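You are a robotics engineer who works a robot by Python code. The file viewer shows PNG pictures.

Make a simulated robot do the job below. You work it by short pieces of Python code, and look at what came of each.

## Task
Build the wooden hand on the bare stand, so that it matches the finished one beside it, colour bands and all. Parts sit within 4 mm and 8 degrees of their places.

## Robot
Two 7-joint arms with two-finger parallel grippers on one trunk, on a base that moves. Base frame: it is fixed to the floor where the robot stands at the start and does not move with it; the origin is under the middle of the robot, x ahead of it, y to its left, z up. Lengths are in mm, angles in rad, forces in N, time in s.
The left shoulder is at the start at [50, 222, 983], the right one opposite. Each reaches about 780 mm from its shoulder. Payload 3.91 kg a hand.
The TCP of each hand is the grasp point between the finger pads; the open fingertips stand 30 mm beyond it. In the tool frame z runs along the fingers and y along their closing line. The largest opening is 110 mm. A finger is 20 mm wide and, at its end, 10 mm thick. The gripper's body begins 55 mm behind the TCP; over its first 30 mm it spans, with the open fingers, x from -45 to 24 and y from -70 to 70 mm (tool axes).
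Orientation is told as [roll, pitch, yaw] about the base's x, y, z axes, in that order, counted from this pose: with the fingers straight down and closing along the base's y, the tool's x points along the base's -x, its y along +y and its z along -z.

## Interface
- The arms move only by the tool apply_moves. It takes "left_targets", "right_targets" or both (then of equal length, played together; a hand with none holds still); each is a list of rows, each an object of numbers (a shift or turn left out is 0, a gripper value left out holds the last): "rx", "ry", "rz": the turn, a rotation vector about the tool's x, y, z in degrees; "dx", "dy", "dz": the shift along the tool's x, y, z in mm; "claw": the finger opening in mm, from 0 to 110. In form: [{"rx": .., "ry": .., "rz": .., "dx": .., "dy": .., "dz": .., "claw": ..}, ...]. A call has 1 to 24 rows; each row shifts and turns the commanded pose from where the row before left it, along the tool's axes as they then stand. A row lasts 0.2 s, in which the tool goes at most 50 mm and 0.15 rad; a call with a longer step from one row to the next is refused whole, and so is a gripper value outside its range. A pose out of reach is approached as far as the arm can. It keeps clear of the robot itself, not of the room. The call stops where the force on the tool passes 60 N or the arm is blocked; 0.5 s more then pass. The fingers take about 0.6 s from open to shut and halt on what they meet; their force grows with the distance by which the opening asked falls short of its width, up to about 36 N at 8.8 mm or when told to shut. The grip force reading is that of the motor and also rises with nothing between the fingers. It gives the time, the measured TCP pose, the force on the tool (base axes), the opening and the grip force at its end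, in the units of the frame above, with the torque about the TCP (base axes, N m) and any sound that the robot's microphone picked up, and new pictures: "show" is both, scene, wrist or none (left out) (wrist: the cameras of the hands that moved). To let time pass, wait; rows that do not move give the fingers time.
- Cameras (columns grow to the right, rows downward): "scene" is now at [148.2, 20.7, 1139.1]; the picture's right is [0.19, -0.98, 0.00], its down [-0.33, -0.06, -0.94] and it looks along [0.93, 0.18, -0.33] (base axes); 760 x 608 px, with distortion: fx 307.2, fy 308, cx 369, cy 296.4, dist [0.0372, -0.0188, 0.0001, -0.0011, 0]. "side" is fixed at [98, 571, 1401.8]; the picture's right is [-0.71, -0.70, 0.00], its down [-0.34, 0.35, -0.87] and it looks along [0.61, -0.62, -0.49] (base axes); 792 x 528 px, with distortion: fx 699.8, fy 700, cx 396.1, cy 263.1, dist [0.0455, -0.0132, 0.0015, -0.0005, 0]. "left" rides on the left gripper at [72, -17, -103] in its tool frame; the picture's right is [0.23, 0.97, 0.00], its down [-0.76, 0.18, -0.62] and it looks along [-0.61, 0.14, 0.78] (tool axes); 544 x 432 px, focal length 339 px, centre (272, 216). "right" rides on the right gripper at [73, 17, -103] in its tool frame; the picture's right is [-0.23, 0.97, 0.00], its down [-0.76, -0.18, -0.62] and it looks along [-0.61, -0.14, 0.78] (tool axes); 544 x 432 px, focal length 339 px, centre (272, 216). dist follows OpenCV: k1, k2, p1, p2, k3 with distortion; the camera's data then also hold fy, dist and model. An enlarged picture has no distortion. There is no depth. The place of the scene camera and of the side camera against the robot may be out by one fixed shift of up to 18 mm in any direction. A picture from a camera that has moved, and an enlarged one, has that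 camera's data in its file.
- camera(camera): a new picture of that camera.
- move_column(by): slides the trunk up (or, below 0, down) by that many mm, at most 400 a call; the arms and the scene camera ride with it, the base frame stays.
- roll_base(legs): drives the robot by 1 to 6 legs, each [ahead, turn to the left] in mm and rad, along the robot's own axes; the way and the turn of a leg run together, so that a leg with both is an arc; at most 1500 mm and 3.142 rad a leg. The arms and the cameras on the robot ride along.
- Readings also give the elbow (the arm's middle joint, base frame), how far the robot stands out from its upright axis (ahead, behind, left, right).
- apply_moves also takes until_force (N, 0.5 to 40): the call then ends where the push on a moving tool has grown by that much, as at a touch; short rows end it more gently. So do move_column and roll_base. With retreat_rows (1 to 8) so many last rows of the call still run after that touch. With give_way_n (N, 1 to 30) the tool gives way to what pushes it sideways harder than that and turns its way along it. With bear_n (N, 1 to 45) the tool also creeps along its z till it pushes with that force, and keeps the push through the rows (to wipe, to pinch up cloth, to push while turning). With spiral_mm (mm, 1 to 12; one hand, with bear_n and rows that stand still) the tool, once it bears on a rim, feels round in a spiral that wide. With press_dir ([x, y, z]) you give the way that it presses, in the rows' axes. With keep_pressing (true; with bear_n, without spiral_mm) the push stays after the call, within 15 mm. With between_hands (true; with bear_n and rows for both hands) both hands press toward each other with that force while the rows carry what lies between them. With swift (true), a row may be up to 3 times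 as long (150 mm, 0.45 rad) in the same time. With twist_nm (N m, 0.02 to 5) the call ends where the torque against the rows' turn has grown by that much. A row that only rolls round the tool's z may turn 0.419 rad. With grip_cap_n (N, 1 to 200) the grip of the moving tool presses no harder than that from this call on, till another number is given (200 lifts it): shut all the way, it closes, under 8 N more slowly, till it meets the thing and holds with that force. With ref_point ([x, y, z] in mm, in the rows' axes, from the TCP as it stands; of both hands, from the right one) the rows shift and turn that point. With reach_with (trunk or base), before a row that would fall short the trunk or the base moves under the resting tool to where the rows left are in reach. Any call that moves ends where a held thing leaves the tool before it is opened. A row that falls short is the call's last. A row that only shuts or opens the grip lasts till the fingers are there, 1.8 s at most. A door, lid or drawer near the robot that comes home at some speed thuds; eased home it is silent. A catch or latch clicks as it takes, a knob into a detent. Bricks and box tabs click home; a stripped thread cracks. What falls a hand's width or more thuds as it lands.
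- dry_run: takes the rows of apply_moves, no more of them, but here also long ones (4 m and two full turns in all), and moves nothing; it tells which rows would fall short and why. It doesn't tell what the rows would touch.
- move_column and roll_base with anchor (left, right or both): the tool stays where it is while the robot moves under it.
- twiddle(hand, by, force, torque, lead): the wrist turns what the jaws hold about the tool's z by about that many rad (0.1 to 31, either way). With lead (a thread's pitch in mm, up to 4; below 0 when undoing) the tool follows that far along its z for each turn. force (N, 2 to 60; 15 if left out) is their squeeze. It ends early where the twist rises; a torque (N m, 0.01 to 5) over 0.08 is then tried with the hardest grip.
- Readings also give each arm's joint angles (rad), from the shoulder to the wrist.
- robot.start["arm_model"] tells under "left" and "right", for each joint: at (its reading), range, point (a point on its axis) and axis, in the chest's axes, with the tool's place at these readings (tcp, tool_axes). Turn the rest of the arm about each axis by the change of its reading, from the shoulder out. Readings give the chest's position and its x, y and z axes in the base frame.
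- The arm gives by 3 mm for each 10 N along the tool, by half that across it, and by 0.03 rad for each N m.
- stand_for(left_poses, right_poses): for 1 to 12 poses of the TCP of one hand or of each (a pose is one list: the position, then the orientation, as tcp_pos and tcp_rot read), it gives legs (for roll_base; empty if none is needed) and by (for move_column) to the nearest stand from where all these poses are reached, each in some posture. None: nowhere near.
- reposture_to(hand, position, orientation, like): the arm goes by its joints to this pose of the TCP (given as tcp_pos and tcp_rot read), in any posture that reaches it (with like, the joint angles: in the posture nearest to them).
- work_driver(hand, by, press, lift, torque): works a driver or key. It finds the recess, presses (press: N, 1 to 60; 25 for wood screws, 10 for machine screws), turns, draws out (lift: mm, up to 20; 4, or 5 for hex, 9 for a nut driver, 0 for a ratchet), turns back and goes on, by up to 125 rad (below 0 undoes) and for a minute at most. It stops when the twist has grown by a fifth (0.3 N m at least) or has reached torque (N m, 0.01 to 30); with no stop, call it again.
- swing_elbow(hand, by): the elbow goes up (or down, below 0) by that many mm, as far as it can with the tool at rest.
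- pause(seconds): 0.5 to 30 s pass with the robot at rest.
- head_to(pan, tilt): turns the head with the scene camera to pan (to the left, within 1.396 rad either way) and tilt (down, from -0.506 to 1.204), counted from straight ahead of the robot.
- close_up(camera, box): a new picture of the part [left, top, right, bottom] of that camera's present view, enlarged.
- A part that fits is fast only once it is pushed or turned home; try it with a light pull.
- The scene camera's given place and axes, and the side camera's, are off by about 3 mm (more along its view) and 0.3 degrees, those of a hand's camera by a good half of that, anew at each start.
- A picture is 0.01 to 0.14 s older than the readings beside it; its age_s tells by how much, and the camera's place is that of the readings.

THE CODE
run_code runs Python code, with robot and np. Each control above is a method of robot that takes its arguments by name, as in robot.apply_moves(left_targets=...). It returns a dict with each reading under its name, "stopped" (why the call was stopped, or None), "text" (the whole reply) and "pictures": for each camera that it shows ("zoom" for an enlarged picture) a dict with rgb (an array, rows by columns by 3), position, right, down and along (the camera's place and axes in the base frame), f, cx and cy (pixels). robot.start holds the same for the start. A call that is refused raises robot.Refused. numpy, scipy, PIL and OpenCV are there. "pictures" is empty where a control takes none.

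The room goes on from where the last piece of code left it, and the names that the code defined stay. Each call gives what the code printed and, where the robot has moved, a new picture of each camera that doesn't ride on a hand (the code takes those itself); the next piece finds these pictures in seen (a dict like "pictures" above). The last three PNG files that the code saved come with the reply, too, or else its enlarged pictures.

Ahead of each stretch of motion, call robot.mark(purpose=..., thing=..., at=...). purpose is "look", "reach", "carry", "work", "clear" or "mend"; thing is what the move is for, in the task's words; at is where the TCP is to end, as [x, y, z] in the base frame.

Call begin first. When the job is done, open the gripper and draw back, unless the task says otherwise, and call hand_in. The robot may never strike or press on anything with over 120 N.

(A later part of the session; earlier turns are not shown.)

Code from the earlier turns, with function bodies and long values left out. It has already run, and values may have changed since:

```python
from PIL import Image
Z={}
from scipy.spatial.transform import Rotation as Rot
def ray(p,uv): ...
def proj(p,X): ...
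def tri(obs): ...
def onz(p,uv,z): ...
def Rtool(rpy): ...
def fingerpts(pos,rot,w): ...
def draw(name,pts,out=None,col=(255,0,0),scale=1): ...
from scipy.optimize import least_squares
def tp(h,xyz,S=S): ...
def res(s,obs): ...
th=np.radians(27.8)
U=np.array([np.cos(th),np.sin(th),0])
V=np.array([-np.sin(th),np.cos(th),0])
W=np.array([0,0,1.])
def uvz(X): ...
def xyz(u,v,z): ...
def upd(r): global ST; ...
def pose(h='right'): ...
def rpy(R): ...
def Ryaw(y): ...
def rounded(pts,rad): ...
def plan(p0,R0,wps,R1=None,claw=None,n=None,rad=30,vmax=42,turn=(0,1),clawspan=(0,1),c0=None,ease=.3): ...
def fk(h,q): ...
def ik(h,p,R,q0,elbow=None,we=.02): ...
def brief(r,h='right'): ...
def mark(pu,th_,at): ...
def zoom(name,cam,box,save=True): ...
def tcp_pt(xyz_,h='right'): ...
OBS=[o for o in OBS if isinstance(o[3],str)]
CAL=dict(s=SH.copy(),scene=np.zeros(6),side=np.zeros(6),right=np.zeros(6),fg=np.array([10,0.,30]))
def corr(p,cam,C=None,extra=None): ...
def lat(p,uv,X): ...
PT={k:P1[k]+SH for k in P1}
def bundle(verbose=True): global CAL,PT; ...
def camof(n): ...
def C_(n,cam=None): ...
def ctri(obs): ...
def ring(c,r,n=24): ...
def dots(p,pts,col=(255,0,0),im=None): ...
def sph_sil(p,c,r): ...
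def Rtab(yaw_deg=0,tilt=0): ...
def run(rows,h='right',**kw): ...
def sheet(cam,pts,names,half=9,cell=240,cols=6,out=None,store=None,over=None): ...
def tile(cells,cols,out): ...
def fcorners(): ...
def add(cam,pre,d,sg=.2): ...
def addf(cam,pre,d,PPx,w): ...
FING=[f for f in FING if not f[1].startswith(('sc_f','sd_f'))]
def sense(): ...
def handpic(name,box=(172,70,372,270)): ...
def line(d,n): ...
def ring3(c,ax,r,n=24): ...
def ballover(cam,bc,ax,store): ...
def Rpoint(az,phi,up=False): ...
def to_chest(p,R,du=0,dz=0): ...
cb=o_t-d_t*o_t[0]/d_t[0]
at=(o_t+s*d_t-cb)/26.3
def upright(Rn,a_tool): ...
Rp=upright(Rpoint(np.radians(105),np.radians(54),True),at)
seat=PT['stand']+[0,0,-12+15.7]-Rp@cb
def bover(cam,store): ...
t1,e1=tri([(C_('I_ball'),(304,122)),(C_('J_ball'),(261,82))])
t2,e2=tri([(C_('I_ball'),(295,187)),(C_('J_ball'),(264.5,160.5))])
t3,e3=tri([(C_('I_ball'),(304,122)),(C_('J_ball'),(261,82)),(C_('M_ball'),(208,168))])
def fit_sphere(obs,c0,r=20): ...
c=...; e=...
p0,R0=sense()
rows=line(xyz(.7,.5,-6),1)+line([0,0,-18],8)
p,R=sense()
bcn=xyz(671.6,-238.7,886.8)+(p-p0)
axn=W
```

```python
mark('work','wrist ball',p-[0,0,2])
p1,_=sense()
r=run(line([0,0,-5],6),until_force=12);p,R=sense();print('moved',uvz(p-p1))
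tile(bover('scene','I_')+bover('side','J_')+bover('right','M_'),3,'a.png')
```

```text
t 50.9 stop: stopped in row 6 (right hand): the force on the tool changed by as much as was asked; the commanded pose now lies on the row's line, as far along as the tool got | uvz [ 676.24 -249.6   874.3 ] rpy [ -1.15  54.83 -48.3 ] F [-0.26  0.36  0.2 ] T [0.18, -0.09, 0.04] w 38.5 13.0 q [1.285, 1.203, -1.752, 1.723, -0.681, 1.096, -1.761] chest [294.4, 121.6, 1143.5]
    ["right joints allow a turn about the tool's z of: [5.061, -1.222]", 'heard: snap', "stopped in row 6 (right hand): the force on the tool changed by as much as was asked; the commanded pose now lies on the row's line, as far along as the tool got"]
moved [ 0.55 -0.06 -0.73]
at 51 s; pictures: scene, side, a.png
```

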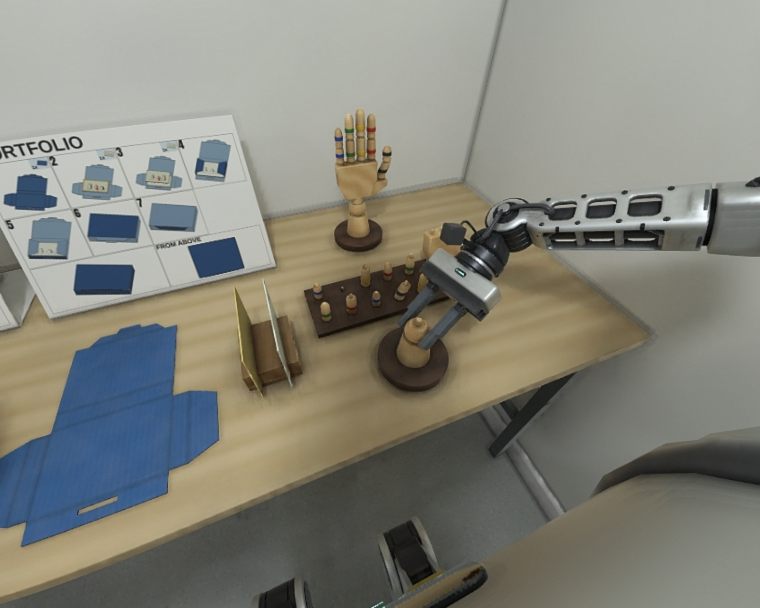

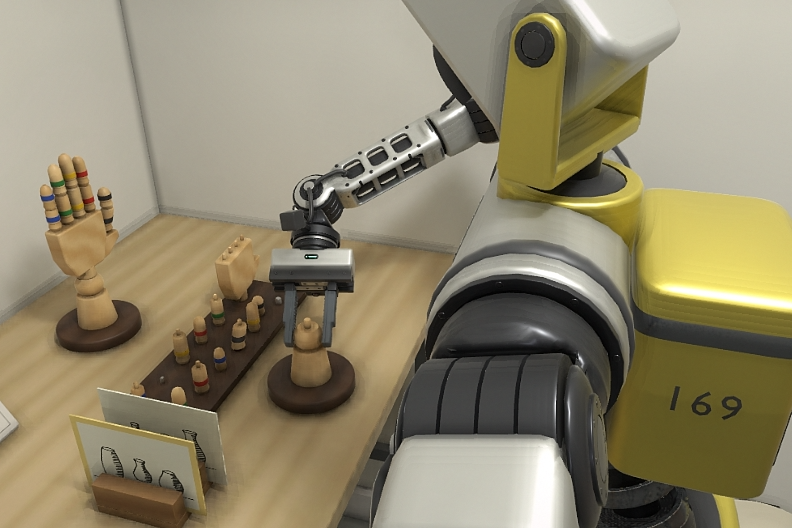

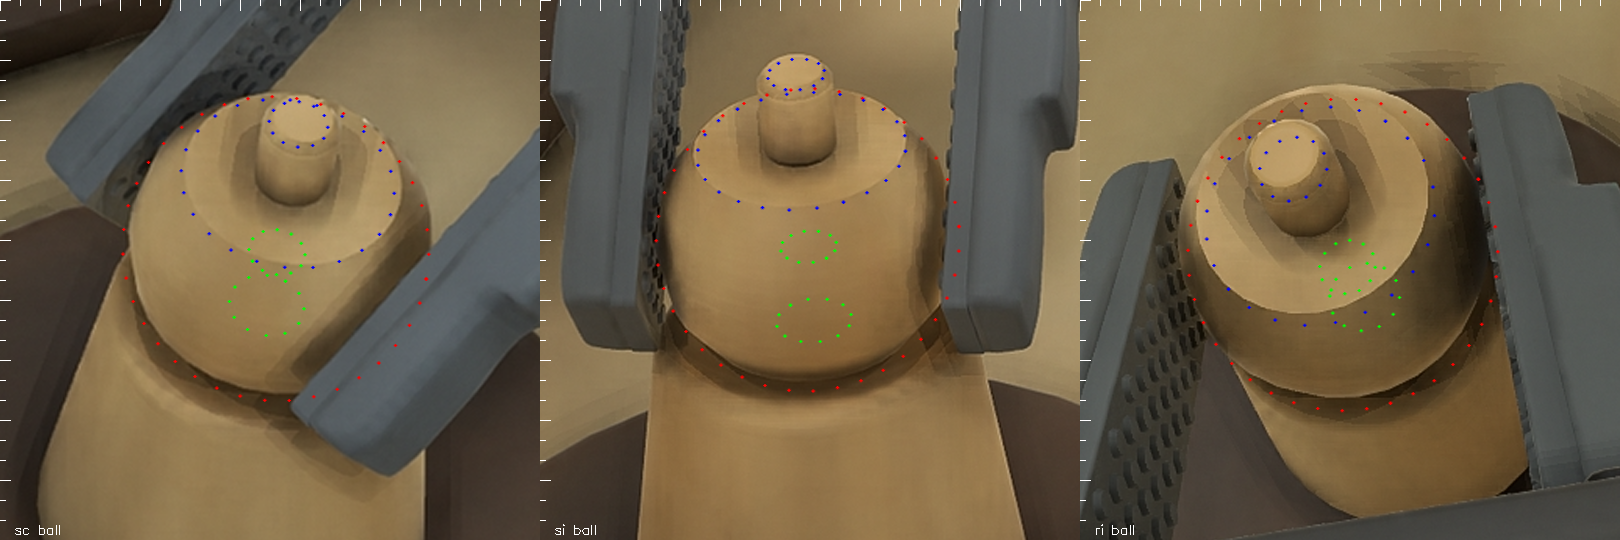

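```python
mark('work','wrist ball (light pull)',p+[0,0,1])
p1,_=sense()
r=run(line([0,0,2.5],4),until_force=2.5);p,R=sense();print('moved',uvz(p-p1))
tile(bover('scene','I_')+bover('side','J_'),2,'a.png')
```

```text
t 52.0 stop: stopped in row 3 (right hand): the force on the tool changed by as much as was asked; the commanded pose now lies on the row's line, as far along as the tool got | uvz [ 676.29 -249.51  874.4 ] rpy [ -1.89  54.66 -48.87] F [ 0.46  0.44 -0.5 ] T [0.16, -0.14, -0.06] w 38.8 13.4 q [1.285, 1.201, -1.752, 1.721, -0.684, 1.096, -1.754] chest [294.4, 121.6, 1143.7]
    ["right joints allow a turn about the tool's z of: [5.061, -1.222]", "stopped in row 3 (right hand): the force on the tool changed by as much as was asked; the commanded pose now lies on the row's line, as far along as the tool got"]
moved [0.14 0.25 0.04]
at 52 s; pictures: scene, side, a.png
```

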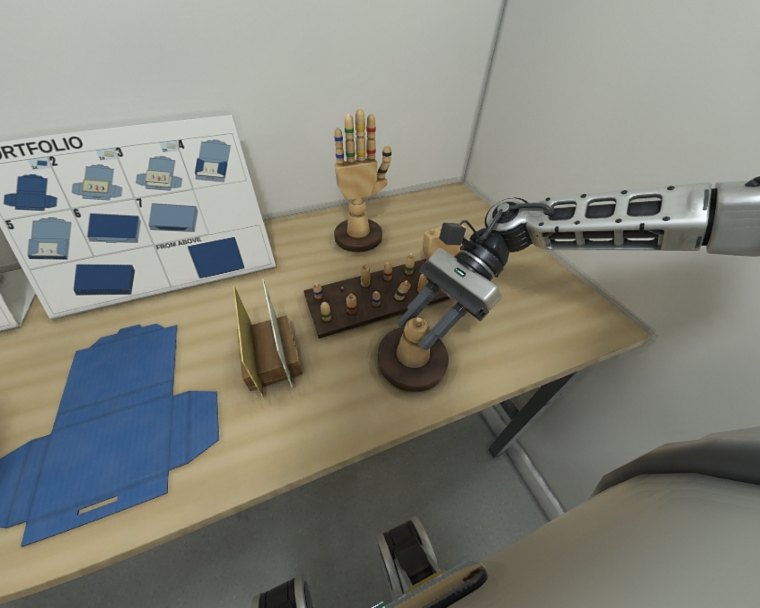

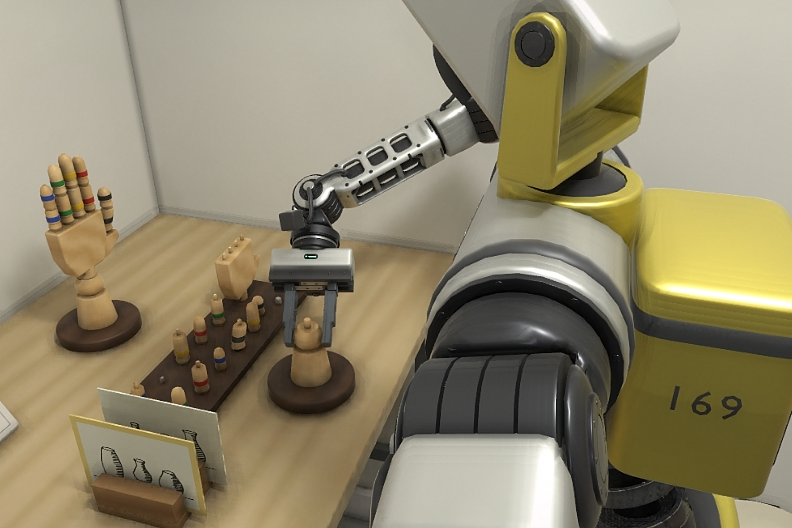

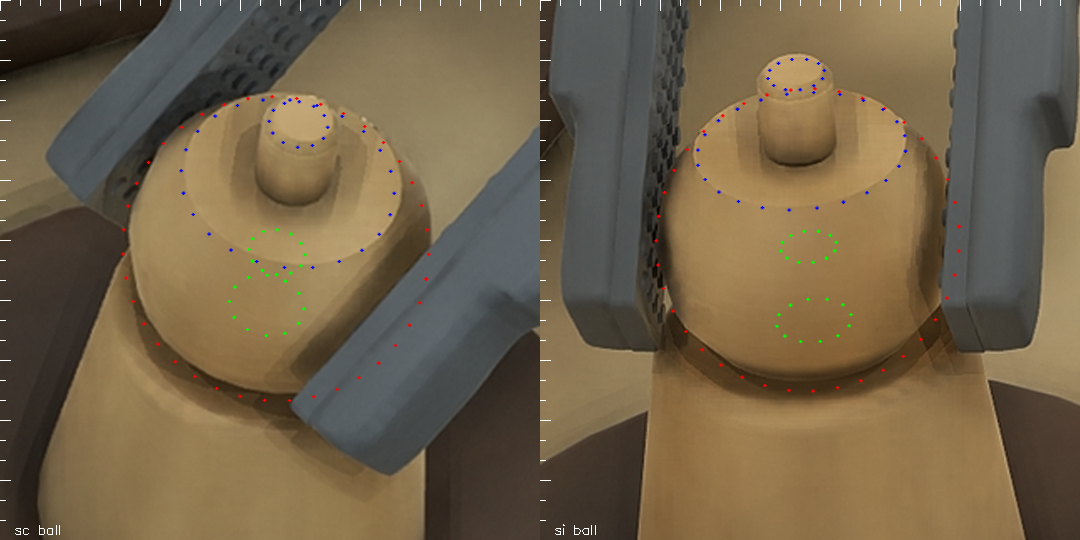

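```python
def Rdown(dyaw=0): return Ryaw(th+np.radians(dyaw-90))
pc=np.mean([PT['p%dn'%i] for i in(1,2,3,4)],0);dv=uvz(PT['p4n']-PT['p1n']);pyaw=np.degrees(np.arctan2(dv[0],-dv[1]));print(uvz(pc),pyaw)
gP=np.array([pc[0],pc[1],865.]);RP=Rdown(pyaw)
p,R=sense()
mark('clear','wrist ball',p-35*R[:,2]+[0,0,15])
run([dict(claw=50)])
rows,P_,Rs_=plan(p,R,[p-35*R[:,2]+[0,0,30],gP+[0,0,125],gP+[0,0,66]],RP,rad=[40,50],turn=(.15,.85),vmax=38)
for k in range(len(rows)): rows[k]['claw']=50. if k<6 else 42.
d=robot.dry_run(right_targets=rows);print(len(rows),d['text'])
mark('reach','palm',gP)
run(rows);p,R=sense();print('err',uvz(p-gP),np.degrees(Rot.from_matrix(R@RP.T).as_rotvec()))
Image.fromarray(robot.camera(camera='right')['pictures']['right']['rgb']).save('c.png')
cp,cn=fcorners();PPp=pose();n5=['p1n','p2n','p3n','p4n']
PT['ballpeg']=PT['stand']+[0,0,28.5]
cells=sheet('right',[PT[k] for k in n5],n5,store='N_')+sheet('scene',[PT['ballpeg']],['ballpeg'],store='Nc_')+sheet('side',[PT['ballpeg']],['ballpeg'],store='Ns_')
cells+=sheet('scene',cp,cn,store='Nc_')+sheet('scene',[PT['p1n'],PT['p4n']],['p1n','p4n'],store='Nc_')
cells+=sheet('side',cp,cn,store='Ns_')+sheet('side',[PT['p1n'],PT['p4n']],['p1n','p4n'],store='Ns_')
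tile(cells,6,'a.png')
```

```text
[ 866.25 -399.08  890.56] 4.195135766295336
t 52.5 stop: None | uvz [ 675.06 -250.56  873.8 ] rpy [ -1.72  54.72 -48.7 ] F [-0.28 -0.31  0.2 ] T [0.0, -0.01, -0.03] w 49.5 0.1 q [1.285, 1.206, -1.752, 1.726, -0.684, 1.096, -1.756] chest [294.5, 121.7, 1143.7]
    ["right joints allow a turn about the tool's z of: [5.061, -1.222]"]
12 every row is in reach
t 55.3 stop: None | uvz [ 865.25 -400.35  933.2 ] rpy [  0.17  -0.06 -58.04] F [-0.   -0.22  0.3 ] T [0.01, 0.01, 0.03] w 42.1 0.0 q [1.646, 0.822, -1.798, 1.103, -1.449, 1.438, -1.374] chest [294.9, 120.7, 1147.7]
    ["right joints allow a turn about the tool's z of: [4.363, -1.571]"]
err [-1.04 -1.85 68.45] [ 0.03 -0.23 -0.07]
at 55 s; pictures: scene, side, c.png, a.png
```

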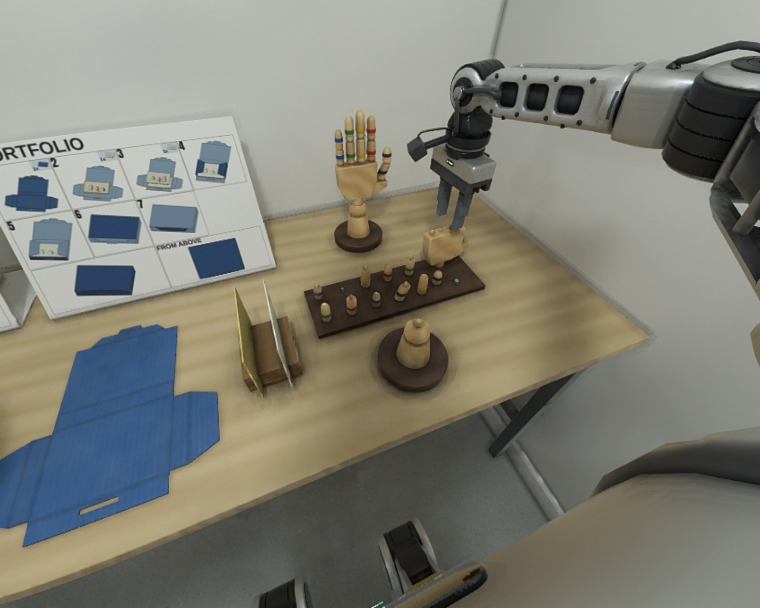

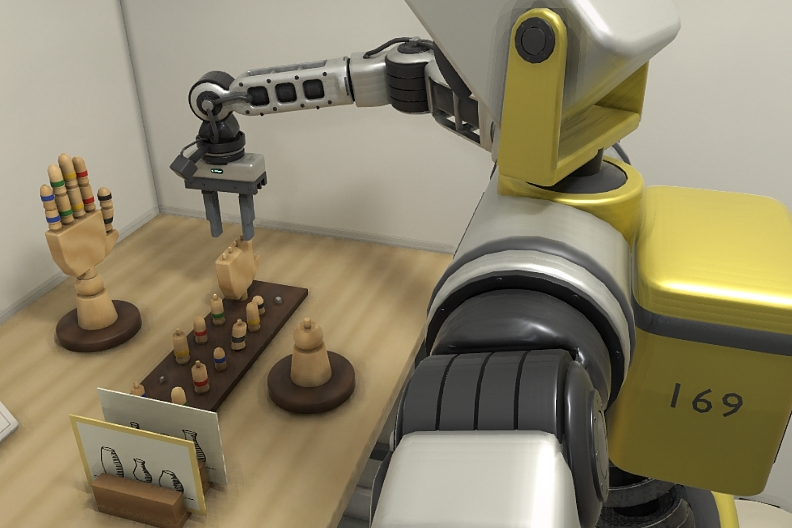

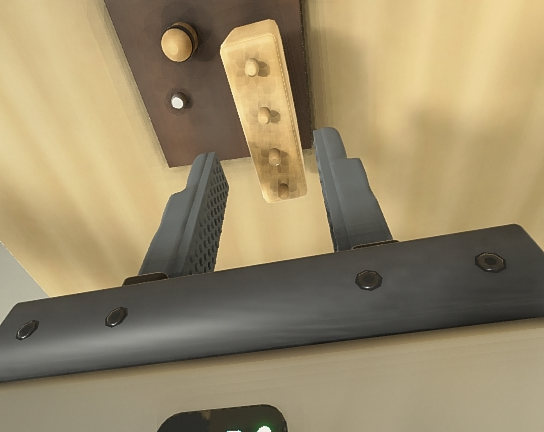

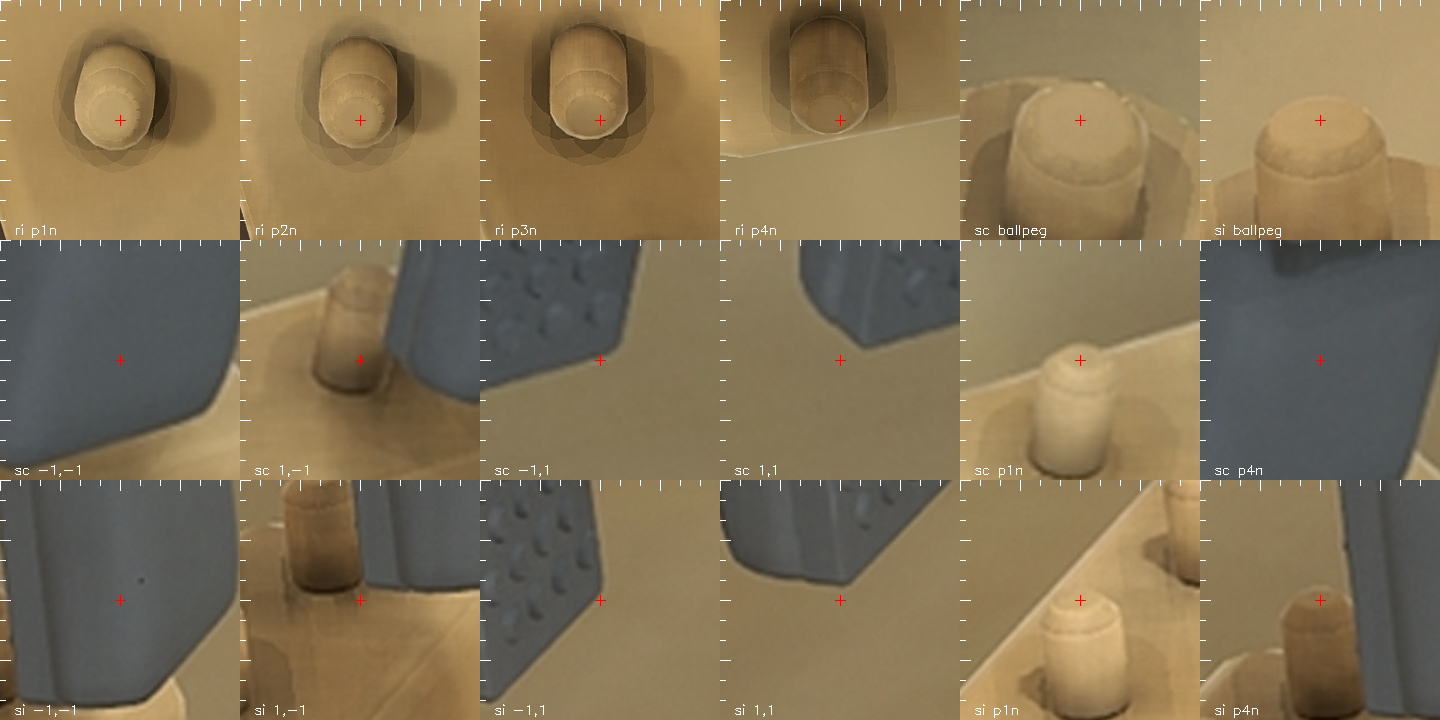

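```python
for k,a,b in[('p1',(140,136),(152,360)),('p2',(366,124),(371,359)),('p3',(597,112),(589,358)),('p4',(822,100),(808,354))]:
    Z['G2_'+k+'n']=Z['G_'+k];Z['H2_'+k+'n']=Z['H_'+k];add('scene','G2_',{k+'n':a});add('side','H2_',{k+'n':b})
add('right','N_',dict(p1n=(111,120),p2n=(358,122),p3n=(587,115),p4n=(830,113)),.15)
add('scene','Nc_',dict(ballpeg=(1082,118),p1n=(1079,360)));add('side','Ns_',dict(ballpeg=(1319,120),p1n=(1080,602),p4n=(1316,600)))
addf('scene','Nc_',{(1,-1):(385,348),(-1,1):(619,350),(1,1):(864,350)},PPp,42.1)
addf('side','Ns_',{(1,-1):(364,588),(-1,1):(603,591),(1,1):(848,585)},PPp,42.1)
CAL['t']=np.zeros(2)
def bundle(verbose=True):
    global CAL,PT
    pn=sorted({o[3] for o in OBS});keys=sorted({(o[0],tuple(np.round(Z[o[1]]['position'],1))) for o in OBS if o[0]!='side'})
    fk_=sorted({tuple(np.round(f_[4][0],1)) for f_ in FING if f_[0]!='right'})
    def unpack(x):
        C=dict(s=x[:3],scene=x[3:9],side=x[9:15],right=x[15:21],fg=x[21:24],t=x[24:26]);n=26
        ex={k:x[n+6*i:n+6*i+6] for i,k in enumerate(keys)};n+=6*len(keys)
        fe={k:x[n+3*i:n+3*i+3] for i,k in enumerate(fk_)};n+=3*len(fk_)
        return C,ex,fe,{k:x[n+3*i:n+3*i+3] for i,k in enumerate(pn)}
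    def f(x,rep=False):
        C,ex,fe,P=unpack(x);o=list(C['s']/10)+list(C['t']/1.5);cache={}
        def cam_(cam,n):
            k=(cam,tuple(np.round(Z[n]['position'],1)))
            if k not in cache: cache[k]=corr(Z[n],cam,C,ex.get(k))
            q=dict(Z[n]);q.update({a:cache[k][a] for a in('position','right','down','along')});return q
        for c,(st,sr) in dict(scene=(2,.2),side=(2,.2),right=(1.2,.12)).items(): o+=list(C[c][:3]/np.array([st,st,st*1.5]))+list(C[c][3:]/sr)
        o+=list((C['fg']-[10,0,30])/.7)
        for k in keys: o+=(list(ex[k][:3]/.5)+list(ex[k][3:]/.1)) if k[0]=='right' else (list(ex[k][:3]/.15)+list(ex[k][3:]/.02))
        for k in fk_: o+=list(fe[k]/.5)
        for cam,n,uv,nm,sg in OBS:
            e=lat(cam_(cam,n),uv,P[nm]);o+=list(e/sg)
            if rep and np.abs(e).max()>2*sg: print('  big',n,e)
        for cam,n,uv,sg_,(p,R),w in FING:
            X=p+R@np.array([sg_[0]*C['fg'][0]+C['t'][0],sg_[1]*(w/2+C['fg'][1])+C['t'][1],C['fg'][2]])
            if cam=='right': e=lat(corr(Z[n],cam,C),uv,X);o+=list(e/.5)
            else: e=lat(cam_(cam,n),uv,X+fe[tuple(np.round(p,1))]);o+=list(e/.3)
            if rep and np.abs(e).max()>.8: print('  big finger',n,e)
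        return np.array(o)
    x0=np.r_[CAL['s'],CAL['scene'],CAL['side'],CAL['right'],CAL['fg'],CAL['t'],np.zeros(6*len(keys)+3*len(fk_)),np.concatenate([PT[k] for k in pn])]
    s=least_squares(f,x0,x_scale='jac',max_nfev=8);C,ex,fe,P=unpack(s.x);CAL=C;PT.update(P)
    if verbose:
        print('cost',s.cost,len(s.fun)-len(x0));f(s.x,True);print(CAL)
        for k,v in fe.items(): print('finger pose',uvz(k),uvz(v))
        for k,v in ex.items(): print(k[0],uvz(k[1]),v)
bundle()
for k in PT: print(k,uvz(PT[k]))
```

```text
cost 31.082342131595595 128
  big finger D_x-10 y-55 [0.89 0.05]
  big finger D_x-10 y55 [ 0.24 -0.85]
{'s': array([-7.32, -5.26, -2.98]), 'scene': array([ 1.14, -0.6 ,  1.77, -0.04, -0.02,  0.05]), 'side': array([ 0.42,  0.71, -3.11, -0.03,  0.09,  0.02]), 'right': array([ 1.04,  0.06, -1.61, -0.03,  0.09, -0.07]), 'fg': array([ 9.66,  0.56, 30.08]), 't': array([-0.33,  0.11])}
finger pose [ 644.08 -127.06 1260.3 ] [0.01 0.   0.06]
finger pose [ 803.7  -421.03  880.5 ] [-0.05  0.05 -0.39]
finger pose [ 865.25 -400.35  933.2 ] [ 0.   -0.73  0.3 ]
right [ 571.44 -110.24 1363.8 ] [-0.17  0.01  0.29 -0.03 -0.02  0.01]
right [ 711.24 -402.13  966.6 ] [ 0.24 -0.09 -0.2   0.03  0.05 -0.04]
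right [ 876.39 -327.54 1036.9 ] [-0.02 -0.36 -0.53  0.03 -0.01  0.02]
scene [ 442.45  -63.93 1250.4 ] [-0.02 -0.01 -0.02  0.   -0.    0.  ]
scene [ 442.85  -64.03 1244.3 ] [ 0.01 -0.01  0.    0.    0.   -0.  ]
scene [ 442.85  -64.03 1253.  ] [-0.01  0.01  0.01 -0.   -0.   -0.  ]
scene [ 442.99  -63.99 1244.6 ] [ 0.03  0.    0.01 -0.    0.01 -0.  ]
stand [ 672.41 -237.48  861.88]
ball [ 819.03 -417.76  832.03]
p1 [ 866.03 -365.1   890.7 ]
p2 [ 865.66 -386.83  890.85]
p3 [ 865.4  -408.54  891.04]
p4 [ 865.37 -430.75  890.88]
greenL [ 861.31 -323.25  843.73]
blackL [ 801.84 -285.16  834.79]
yellowL [ 861.93 -223.53  846.72]
redL [ 802.44 -173.33  840.89]
blueL [ 862.4  -123.77  831.76]
greenT [ 802.87 -123.87  835.64]
blueT [ 802.39 -223.34  826.54]
redT [ 861.83 -273.52  834.55]
yellowT [ 801.64 -322.91  839.78]
blackT [ 814.82 -364.4   823.84]
spare1 [ 799.02 -402.7   801.16]
m_blue [1038.64 -238.02 1033.51]
m_green [1036.69 -259.42 1054.86]
m_yel [1036.39 -281.85 1061.64]
m_red [1035.03 -303.35 1050.83]
m_black [1033.37 -338.1   989.98]
pt [ 863.56 -453.09  848.32]
p1n [ 863.55 -365.49  890.8 ]
p2n [ 865.22 -387.41  890.69]
p3n [ 866.63 -409.1   890.78]
p4n [ 868.31 -430.98  890.78]
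ballpeg [ 672.7  -237.86  890.03]
at 55 s; pictures: none, as the robot has not moved
```

```python
pc=np.mean([PT['p%dn'%i] for i in(1,2,3,4)],0);gP=np.array([pc[0],pc[1],865.])+.5*V
p,R=sense()
rows,_,_=plan(p,R,[gP+[0,0,45],gP],RP,n=6,rad=15,turn=(0,.6))
mark('reach','palm',gP)
r=run(rows);p,R=sense();print('err',uvz(p-gP))
if not r['stopped'] and np.linalg.norm(p-gP)<2:
    r=run([dict(claw=0),dict()],grip_cap_n=26)
    pg,Rg=sense();print('err',uvz(pg-gP))
    h0=handpic('h0',(172,120,372,280))
    inhand=Rg.T@(pc-pg);print(inhand)
    RP2=Rdown(-2.4)
    seat=PT['ballpeg']+[0,0,-12+100.5]-RP2@inhand
    mark('carry','palm',seat)
    r=run(line([0,0,16],4),until_force=8)
    h1=handpic('h1',(172,120,372,280));Image.fromarray(np.hstack([h0['rgb'],h1['rgb']])).save('b.png')
```

```text
t 56.9 stop: None | uvz [ 866.32 -396.39  863.1 ] rpy [ -0.4    0.17 -57.98] F [-0.24 -0.67  0.  ] T [-0.04, -0.01, 0.01] w 42.1 0.1 q [1.504, 0.773, -1.805, 1.033, -1.463, 1.311, -1.393] chest [294.9, 120.7, 1147.7]
    ["right joints allow a turn about the tool's z of: [4.363, -1.571]"]
err [ 0.11  2.12 -1.86]
at 57 s; pictures: scene, side
```

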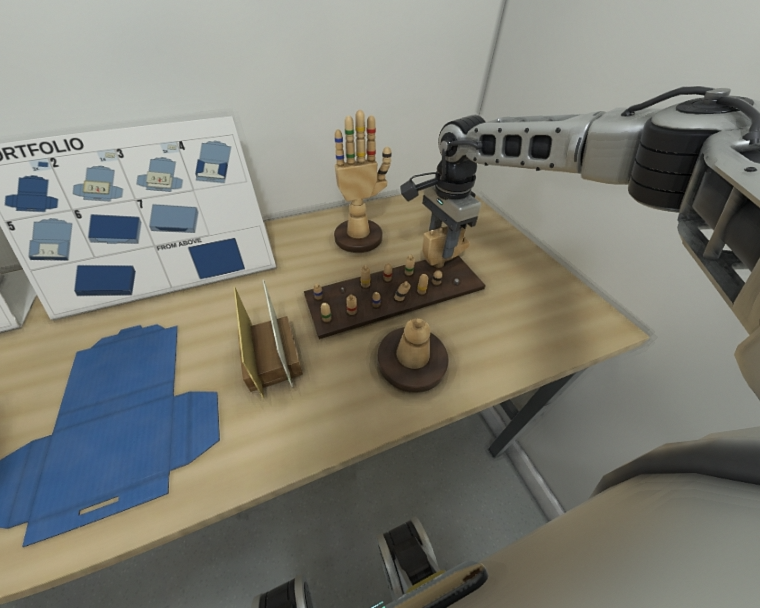

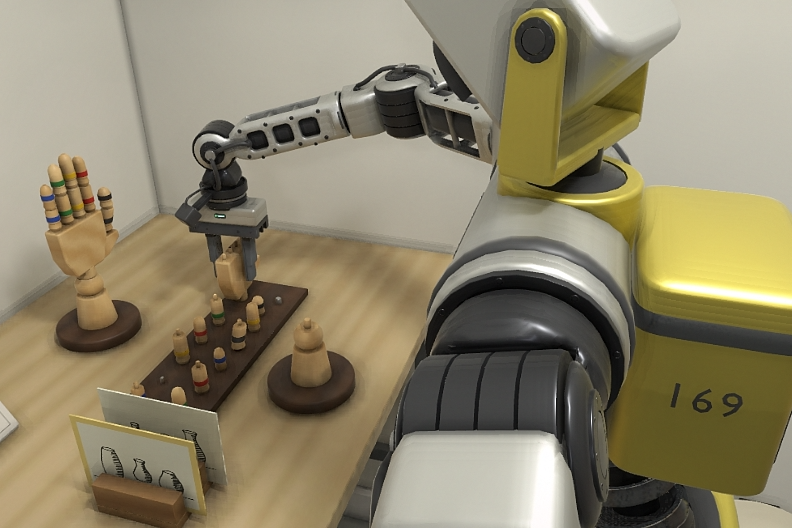

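```python
# small filter for the commanded pose (the rows count from it, not from the reading)
KF={}
def kf_reset(sp=.6,sr=.2):
    p,R=sense();KF.update(p=p,R=R,P=np.diag([sp**2]*3+[np.radians(sr)**2]*3))
def kf_rows(rows):
    p0=KF['p'].copy();p,R=KF['p'],KF['R']
    for w in rows:
        p=p+R@np.array([w.get(k,0) for k in('dx','dy','dz')]);R=R@Rot.from_rotvec(np.radians([w.get(k,0) for k in('rx','ry','rz')])).as_matrix()
    d=p-p0;Fm=np.eye(6);Fm[:3,3:]=-np.array([[0,-d[2],d[1]],[d[2],0,-d[0]],[-d[1],d[0],0]])
    KF.update(p=p,R=R,P=Fm@KF['P']@Fm.T+np.diag([.15**2]*3+[np.radians(.02)**2]*3));return np.linalg.norm(d)
def kf_meas(sp,sr=.2):
    p,R=sense();y=np.r_[p-KF['p'],Rot.from_matrix(R@KF['R'].T).as_rotvec()]
    K=KF['P']@np.linalg.inv(KF['P']+np.diag([sp**2]*3+[np.radians(sr)**2]*3));dx=K@y
    KF.update(p=KF['p']+dx[:3],R=Rot.from_rotvec(dx[3:]).as_matrix()@KF['R'],P=(np.eye(6)-K)@KF['P']);return y
def go(rows,free=True,**kw):
    r=run(rows,**kw)
    if r['stopped']:
        p,R=sense();KF['p']=p;KF['P'][:3,:]=0;KF['P'][:,:3]=0;KF['P'][:3,:3]=np.eye(3)*.7**2
    else:
        d=kf_rows(rows)
        if free and d>.5:
            y=kf_meas(1.3 if d>100 else .7);print('    reading-command',uvz(y[:3]),np.degrees(uvz(y[3:])))
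    return r
def cmd(): return KF['p'].copy(),KF['R'].copy()
def line(d,n):
    v=KF['R'].T@np.array(d,float)/n
    return [dict(dx=float(v[0]),dy=float(v[1]),dz=float(v[2])) for _ in range(n)]
kf_reset();KF['R']=Rot.from_matrix([KF['R'],RP]).mean().as_matrix()
r=go([dict(claw=0),dict()],grip_cap_n=26)
pg,Rg=sense();print('err',uvz(pg-gP))
h0=handpic('h0',(172,120,372,280))
inhand=Rg.T@(pc-pg)+[.5,0,0];inhand[1]=0;print(inhand)
RP2=Rdown(-2.4)
seat=PT['ballpeg']+[0,0,-12+100.5]-RP2@inhand
mark('carry','palm',seat)
r=go(line([0,0,16],4),until_force=8)
h1=handpic('h1',(172,120,372,280))
if not r['stopped']:
    p,R=cmd()
    rows,_,_=plan(p,R,[p+[0,0,85],seat+[0,0,50],seat+[0,0,21]],RP2,rad=[55,25],vmax=32)
    go(rows);print('err',uvz(sense()[0]-seat))
h2=handpic('h2',(172,120,372,280));Image.fromarray(np.hstack([h0['rgb'],h1['rgb'],h2['rgb']])).save('b.png')
```

```text
t 58.4 stop: None | uvz [ 866.28 -396.26  863.  ] rpy [ -0.34   0.11 -57.98] F [0.02 1.12 0.2 ] T [0.03, -0.04, -0.01] w 25.5 21.4 q [1.504, 0.773, -1.805, 1.035, -1.463, 1.311, -1.391] chest [294.9, 120.7, 1147.6]
    ["right joints allow a turn about the tool's z of: [4.363, -1.571]"]
err [ 0.04  2.25 -2.  ]
[ -2.16   0.   -27.77]
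t 59.7 stop: None | uvz [ 866.63 -396.44  878.9 ] rpy [ -0.4    0.23 -57.98] F [-0.28 -0.31 -0.7 ] T [-0.01, 0.01, 0.01] w 25.5 21.9 q [1.543, 0.782, -1.831, 1.049, -1.442, 1.325, -1.389] chest [294.9, 121.5, 1150.1]
    ["right joints allow a turn about the tool's z of: [4.363, -1.571]"]
    reading-command [ 0.16 -1.03 -0.42] [0.1  0.18 0.06]
t 63.2 stop: None | uvz [ 672.9  -236.42  970.9 ] rpy [  0.06   0.   -64.52] F [-0.51 -0.75 -0.4 ] T [0.01, 0.01, 0.01] w 25.5 21.6 q [1.838, 0.995, -1.819, 2.183, -1.464, 1.468, -0.365] chest [295.6, 120.4, 1145.4]
    ["right joints allow a turn about the tool's z of: [3.316, -2.618]"]
    reading-command [-0.46 -0.54 -1.23] [ 0.03 -0.01  0.09]
err [-0.46 -0.54 19.77]
at 63 s; pictures: scene, side, b.png
```

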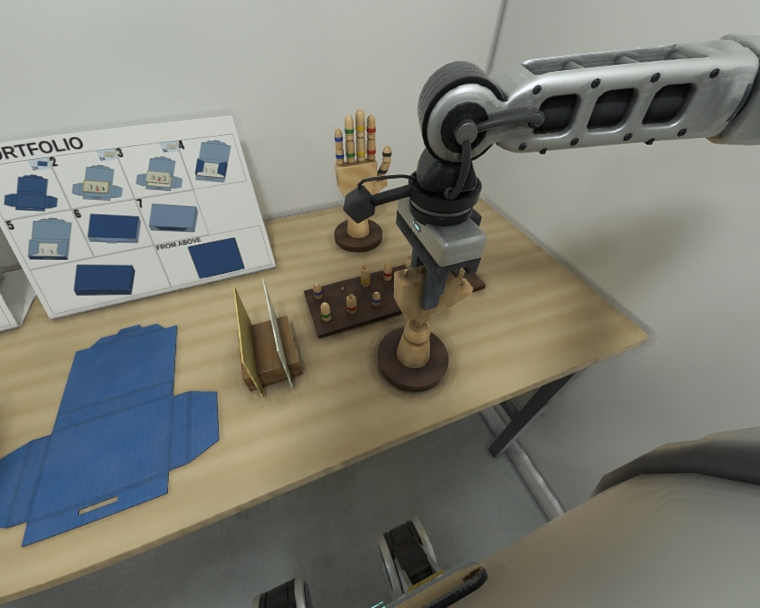

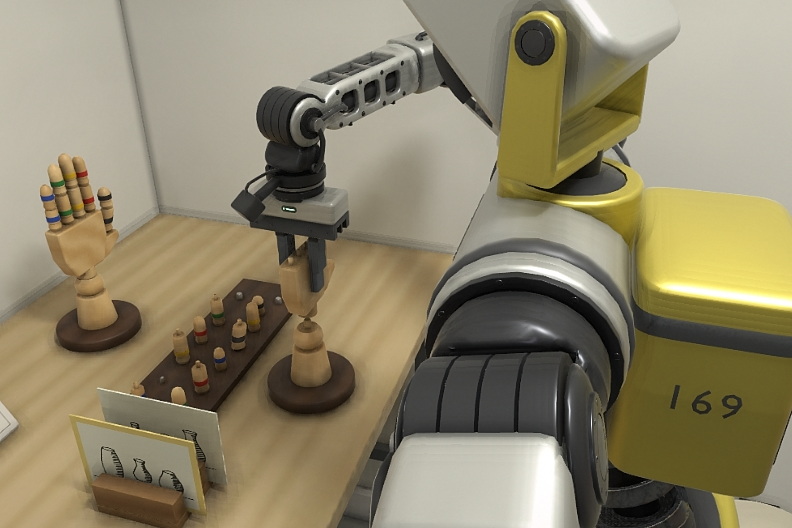

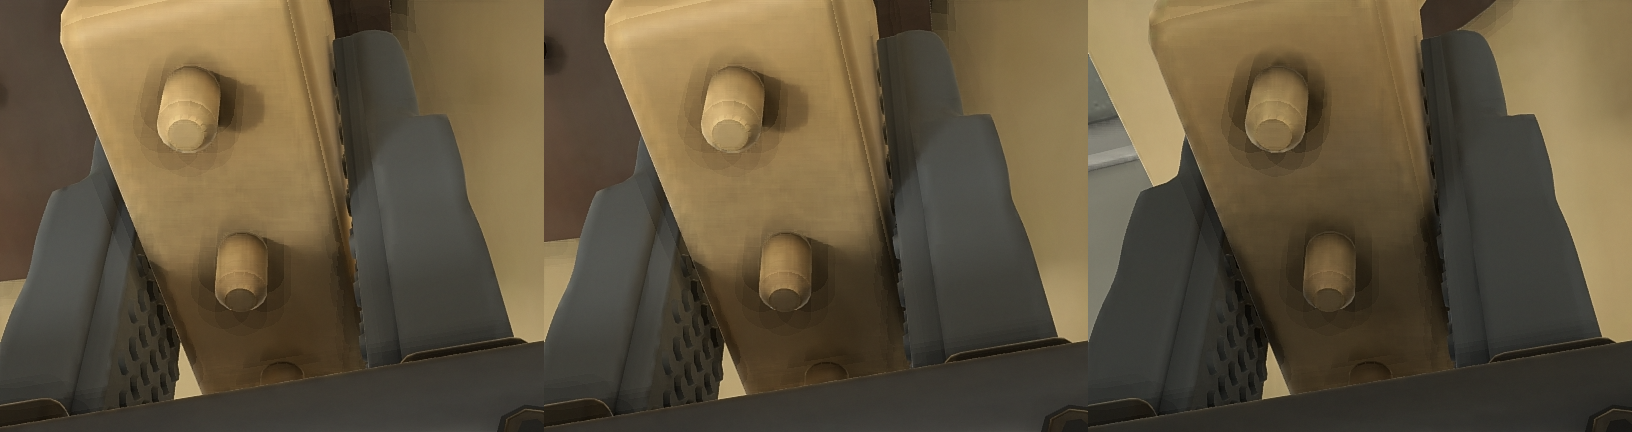

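```python
p,R=sense();neck=p+R@inhand-[0,0,100.5];print(uvz(neck),uvz(PT['ballpeg']))
ov=[(ring(neck,13),(255,0,0)),(ring(PT['ballpeg'],3.7,12),(0,255,0))]
PT['tray_palm']=xyz(865.9,-398.2,801.1)
cells=sheet('scene',[neck],['neck'],half=27,cell=540,store='I_',over=ov)+sheet('side',[neck],['neck'],half=27,cell=540,store='J_',over=ov);tile(cells,2,'a.png')
tile(sheet('side',[PT['tray_palm']],['tp'],store='J_'),1,'b.png')
```

```text
[ 672.23 -238.42  897.8 ] [ 672.7  -237.86  890.03]
at 63 s; pictures: a.png, b.png
```

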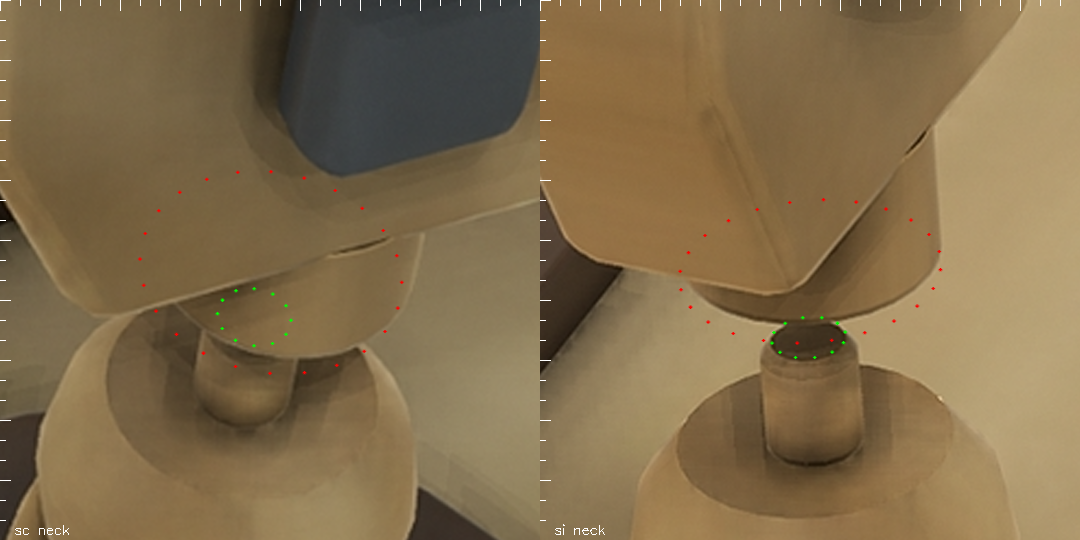

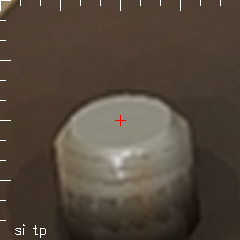

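```python
def fit_ring(obs,c0,r0,fixr=False):
    def f(x):
        o=[]
        for n,pts in obs:
            for uv in pts: o.append(np.linalg.norm((onz(C_(n),uv,x[2])-x[:3])[:2])-x[3])
        return o+[(x[3]-r0)*(10 if fixr else .2)]
    s=least_squares(f,np.r_[c0,r0]);return s.x[:3],s.x[3],s.fun
c,rr,e=fit_ring([('I_neck',[(178,303),(210,335),(250,353),(300,358),(350,349),(390,322),(410,290)]),('J_neck',[(151,283),(190,309),(250,321),(310,317),(360,300),(395,268)])],neck,13)
print(uvz(c),rr,e)
c2,r2,e=fit_ring([('I_neck',[(105,382),(130,450),(180,487),(245,497),(320,481),(365,440),(377,395)]),('J_neck',[(138,445),(165,490),(240,515),(320,513),(390,482),(413,440),(380,390),(200,385)])],PT['ballpeg']-[0,0,12],13.7)
print(uvz(c2),r2,e, 'diff',uvz(c2-c))
```

```text
[ 672.26 -239.72  899.21] 12.765204190228665 [-0.25  0.13  0.17 -0.07 -0.06 -0.14  0.03  0.19 -0.11 -0.16  0.05  0.19  0.   -0.05]
[ 672.57 -237.75  877.51] 13.66988190488777 [ 0.11  0.29  0.3  -0.46 -0.45 -0.01  0.57  0.26 -0.29 -0.5   0.19  0.47  0.09 -0.4  -0.17 -0.01] diff [  0.32   1.98 -21.71]
at 63 s; pictures: none, as the robot has not moved
```

```python
p0,R0=sense()
rows=line(xyz(.3,1.8,-4.5),1)+line([0,0,-16],4)+line([0,0,-7],5)
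mark('carry','palm',p0+xyz(.3,1.8,-21.7))
r=go(rows,free=False,until_force=12);p,R=sense();print('moved',uvz(p-p0))
neck=c2;ov=[(ring(neck,12.8),(255,0,0))]
tile(sheet('scene',[neck],['neck'],half=40,cell=540,store='I_',over=ov)+sheet('side',[neck],['neck'],half=40,cell=540,store='J_',over=ov),2,'a.png')
```

```text
t 65.9 stop: stopped in row 10 (right hand): the force on the tool changed by as much as was asked; the commanded pose now lies on the row's line, as far along as the tool got | uvz [ 673.53 -234.38  949.7 ] rpy [  0.11   0.   -64.52] F [-0.04  0.36  0.3 ] T [-0.03, 0.03, -0.02] w 25.5 21.8 q [1.787, 0.986, -1.84, 2.183, -1.524, 1.429, -0.351] chest [295.4, 120.4, 1145.3]
    ["right joints allow a turn about the tool's z of: [3.316, -2.618]", 'heard: snap', "stopped in row 10 (right hand): the force on the tool changed by as much as was asked; the commanded pose now lies on the row's line, as far along as the tool got"]
moved [  0.79   1.34 -20.89]
at 66 s; pictures: scene, side, a.png
```

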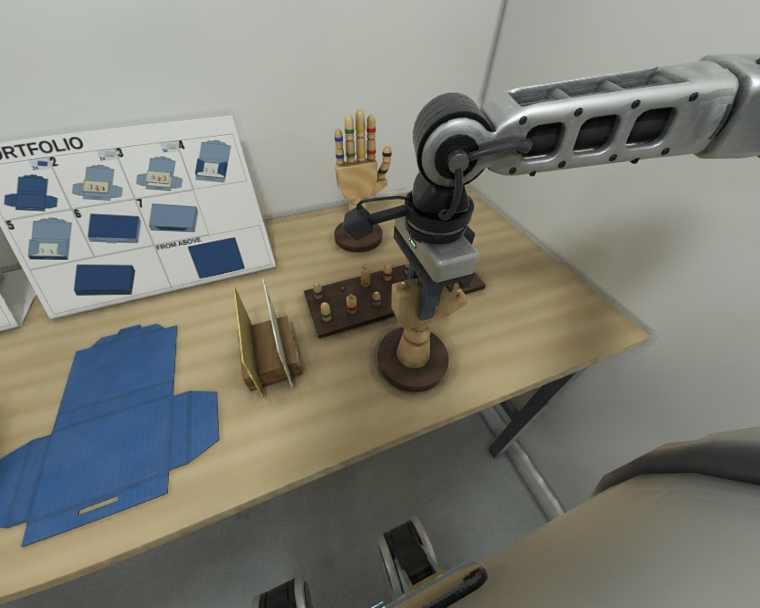

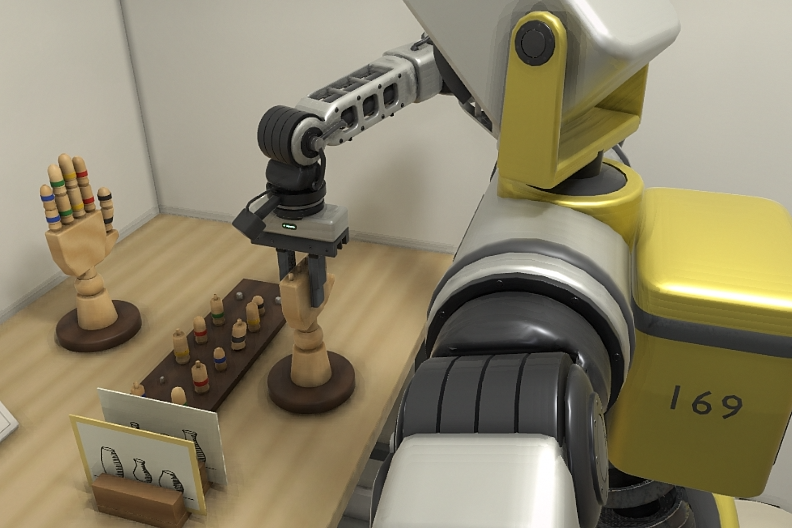

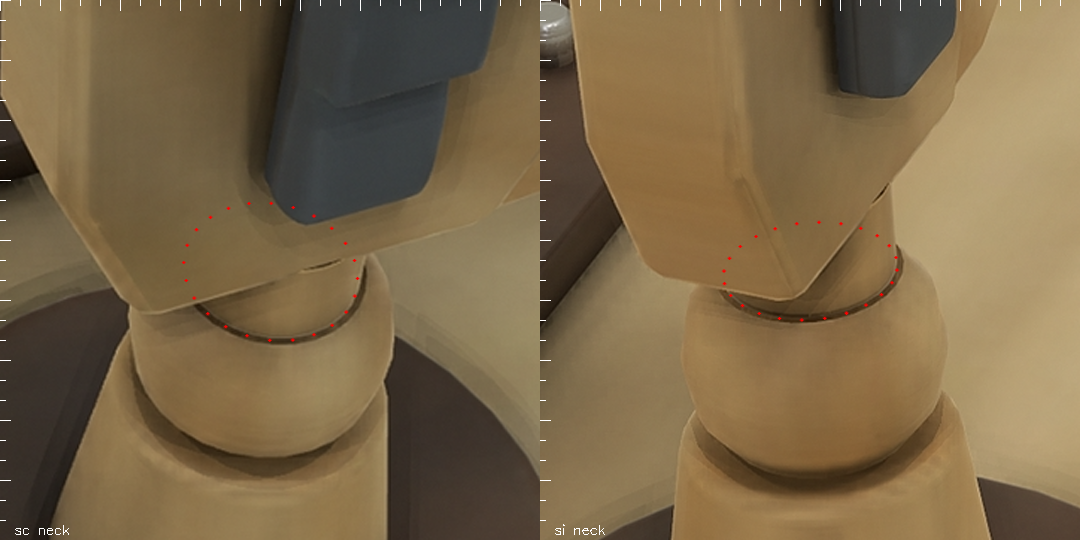

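```python
TRAYZ=790.0
PY=np.radians(-2.4);PU=np.cos(PY)*U+np.sin(PY)*V;PV=-np.sin(PY)*U+np.cos(PY)*V
PC=PT['ballpeg'].copy();PC[2]=969.0          # middle of the built palm's top
onTray={k:PT[k].copy() for k in['greenL','blackL','yellowL','redL','blueL','greenT','blueT','redT','yellowT','blackT']}
built=[]   # (foot point, top z, radius)
def sd_box(P,c,A,h):
    q=np.abs((P-c)@A)-h;return np.linalg.norm(np.maximum(q,0),axis=1)+np.minimum(q.max(1),0)
def sd_cyl(P,c,z0,z1,r):
    a=np.linalg.norm(P[:,:2]-c[:2],axis=1)-r;b=np.maximum(z0-P[:,2],P[:,2]-z1)
    return np.hypot(np.maximum(a,0),np.maximum(b,0))+np.minimum(np.maximum(a,b),0)
def obstacles(P,skip=()):
    Ap=np.stack([PU,PV,W],1);At=np.stack([U,V,W],1);o={}
    o['palm']=sd_box(P,PC-[0,0,45],Ap,np.array([13,44,45]));o['thumbseat']=sd_box(P,PC-55*PV-[0,0,62],Ap,np.array([11,14,20]))
    o['pegs']=np.min([sd_cyl(P,PC+s*PV,960,978.3,3) for s in(33,11,-11,-33)],0)
    o['cards']=sd_box(P,xyz(765,-15,840),At,np.array([85,32,60]));o['table']=P[:,2]-TRAYZ
    o['model']=sd_box(P,xyz(1036,-288,920),At,np.array([18,65,145]))
    for k,X in onTray.items():
        if k not in skip: o[k]=sd_cyl(P,X,TRAYZ,X[2],10)
    for nm,X,z1,r_ in built:
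        if nm not in skip: o[nm]=sd_cyl(P,X,X[2],z1,r_)
    return o
def boxpts(x,y,z,step=4):
    g=[np.linspace(a,b,max(2,int((b-a)/step)+1)) for a,b in(x,y,z)];P=np.array(np.meshgrid(*g)).reshape(3,-1).T
    m=np.zeros(len(P),bool)
    for i,(a,b) in enumerate((x,y,z)): m|=np.isclose(P[:,i],a)|np.isclose(P[:,i],b)
    return P[m]
def gripper_pts(w):
    o=[boxpts((-45,24),(-70,70),(-100,-55),8),boxpts((62,102),(0,40),(-135,-94),8)]
    for s in(-1,1):
        for t,z in((10.6,(8,30)),(14,(-55,8))):
            y=sorted([s*w/2,s*(w/2+t)]);o.append(boxpts((-10,10),y,z,3))
    return np.vstack(o)
def clearance(P_,Rs_,w,skip=(),held=None,show=3):
    G=gripper_pts(w);best={}
    if held is not None: G=np.vstack([G,held])
    for k in range(len(P_)-1):
        for f in(0,.33,.66,1):
            p=P_[k]*(1-f)+P_[k+1]*f
            for n,d in obstacles(p+G@Rs_[k].T,skip).items():
                if d.min()<best.get(n,(1e9,))[0]: best[n]=(round(float(d.min()),1),k)
    s=sorted(best.items(),key=lambda a:a[1]);print('  clearance',s[:show]);return s[0][1][0]
footL=xyz(802.0,-273.1,TRAYZ)
gK=footL-7.5*V+[0,0,43];RK=Rdown(-.5)
p,R=cmd()
rows,P_,Rs_=plan(p,R,[p+[0,0,85],gK+[0,0,175],gK+[0,0,42]],RK,rad=[22,90],turn=(.25,.85),vmax=40)
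for k in range(len(rows)): rows[k]['claw']=40. if k<6 else 34.
print(len(rows),robot.dry_run(right_targets=rows)['text'])
if clearance(P_,Rs_,40)>3:
    mark('clear','palm',p+[0,0,70]);go([dict(claw=40)])
    mark('reach','lower thumb joint (black band)',gK);go(rows)
    Image.fromarray(robot.camera(camera='right')['pictures']['right']['rgb']).save('c.png')
    for i,s in enumerate((33,11,-11,-33)): PT['b%d'%(i+1)]=PC+s*PV+[0,0,9.2]
    PT['bt']=PC-55.5*PV+[0,0,-33]
    nb=['b1','b2','b3','b4','bt']
    cells=sheet('scene',[PT[k] for k in nb],nb,store='O_')+sheet('right',[PT['blackL']],['blackL'],store='Or_')+sheet('side',[PT[k] for k in nb],nb,store='Os_')+sheet('side',[PT['blackL']],['blackL'],store='Os_')
    tile(cells,6,'a.png')
```

```text
12 every row is in reach
  clearance [('palm', (6.7, 3)), ('pegs', (13.7, 3)), ('blackL', (14.2, 11))]
t 66.5 stop: None | uvz [ 673.98 -234.16  949.7 ] rpy [  0.06   0.   -64.52] F [ 0.01  0.45 -0.5 ] T [0.02, 0.02, 0.01] w 40.7 0.0 q [1.785, 0.984, -1.84, 2.18, -1.524, 1.429, -0.353] chest [295.5, 120.4, 1145.4]
    ["right joints allow a turn about the tool's z of: [3.316, -2.618]"]
t 69.3 stop: None | uvz [ 803.64 -280.48  875.3 ] rpy [  0.11  -0.46 -62.62] F [0.65 1.24 0.5 ] T [0.0, -0.02, 0.0] w 33.6 0.0 q [1.614, 0.81, -1.868, 1.576, -1.548, 1.309, -0.805] chest [295.9, 119.8, 1135.1]
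    ["right joints allow a turn about the tool's z of: [3.84, -2.094]"]
    reading-command [0.63 0.71 0.24] [-0.45 -0.11  0.06]
at 69 s; pictures: scene, side, c.png, a.png
```

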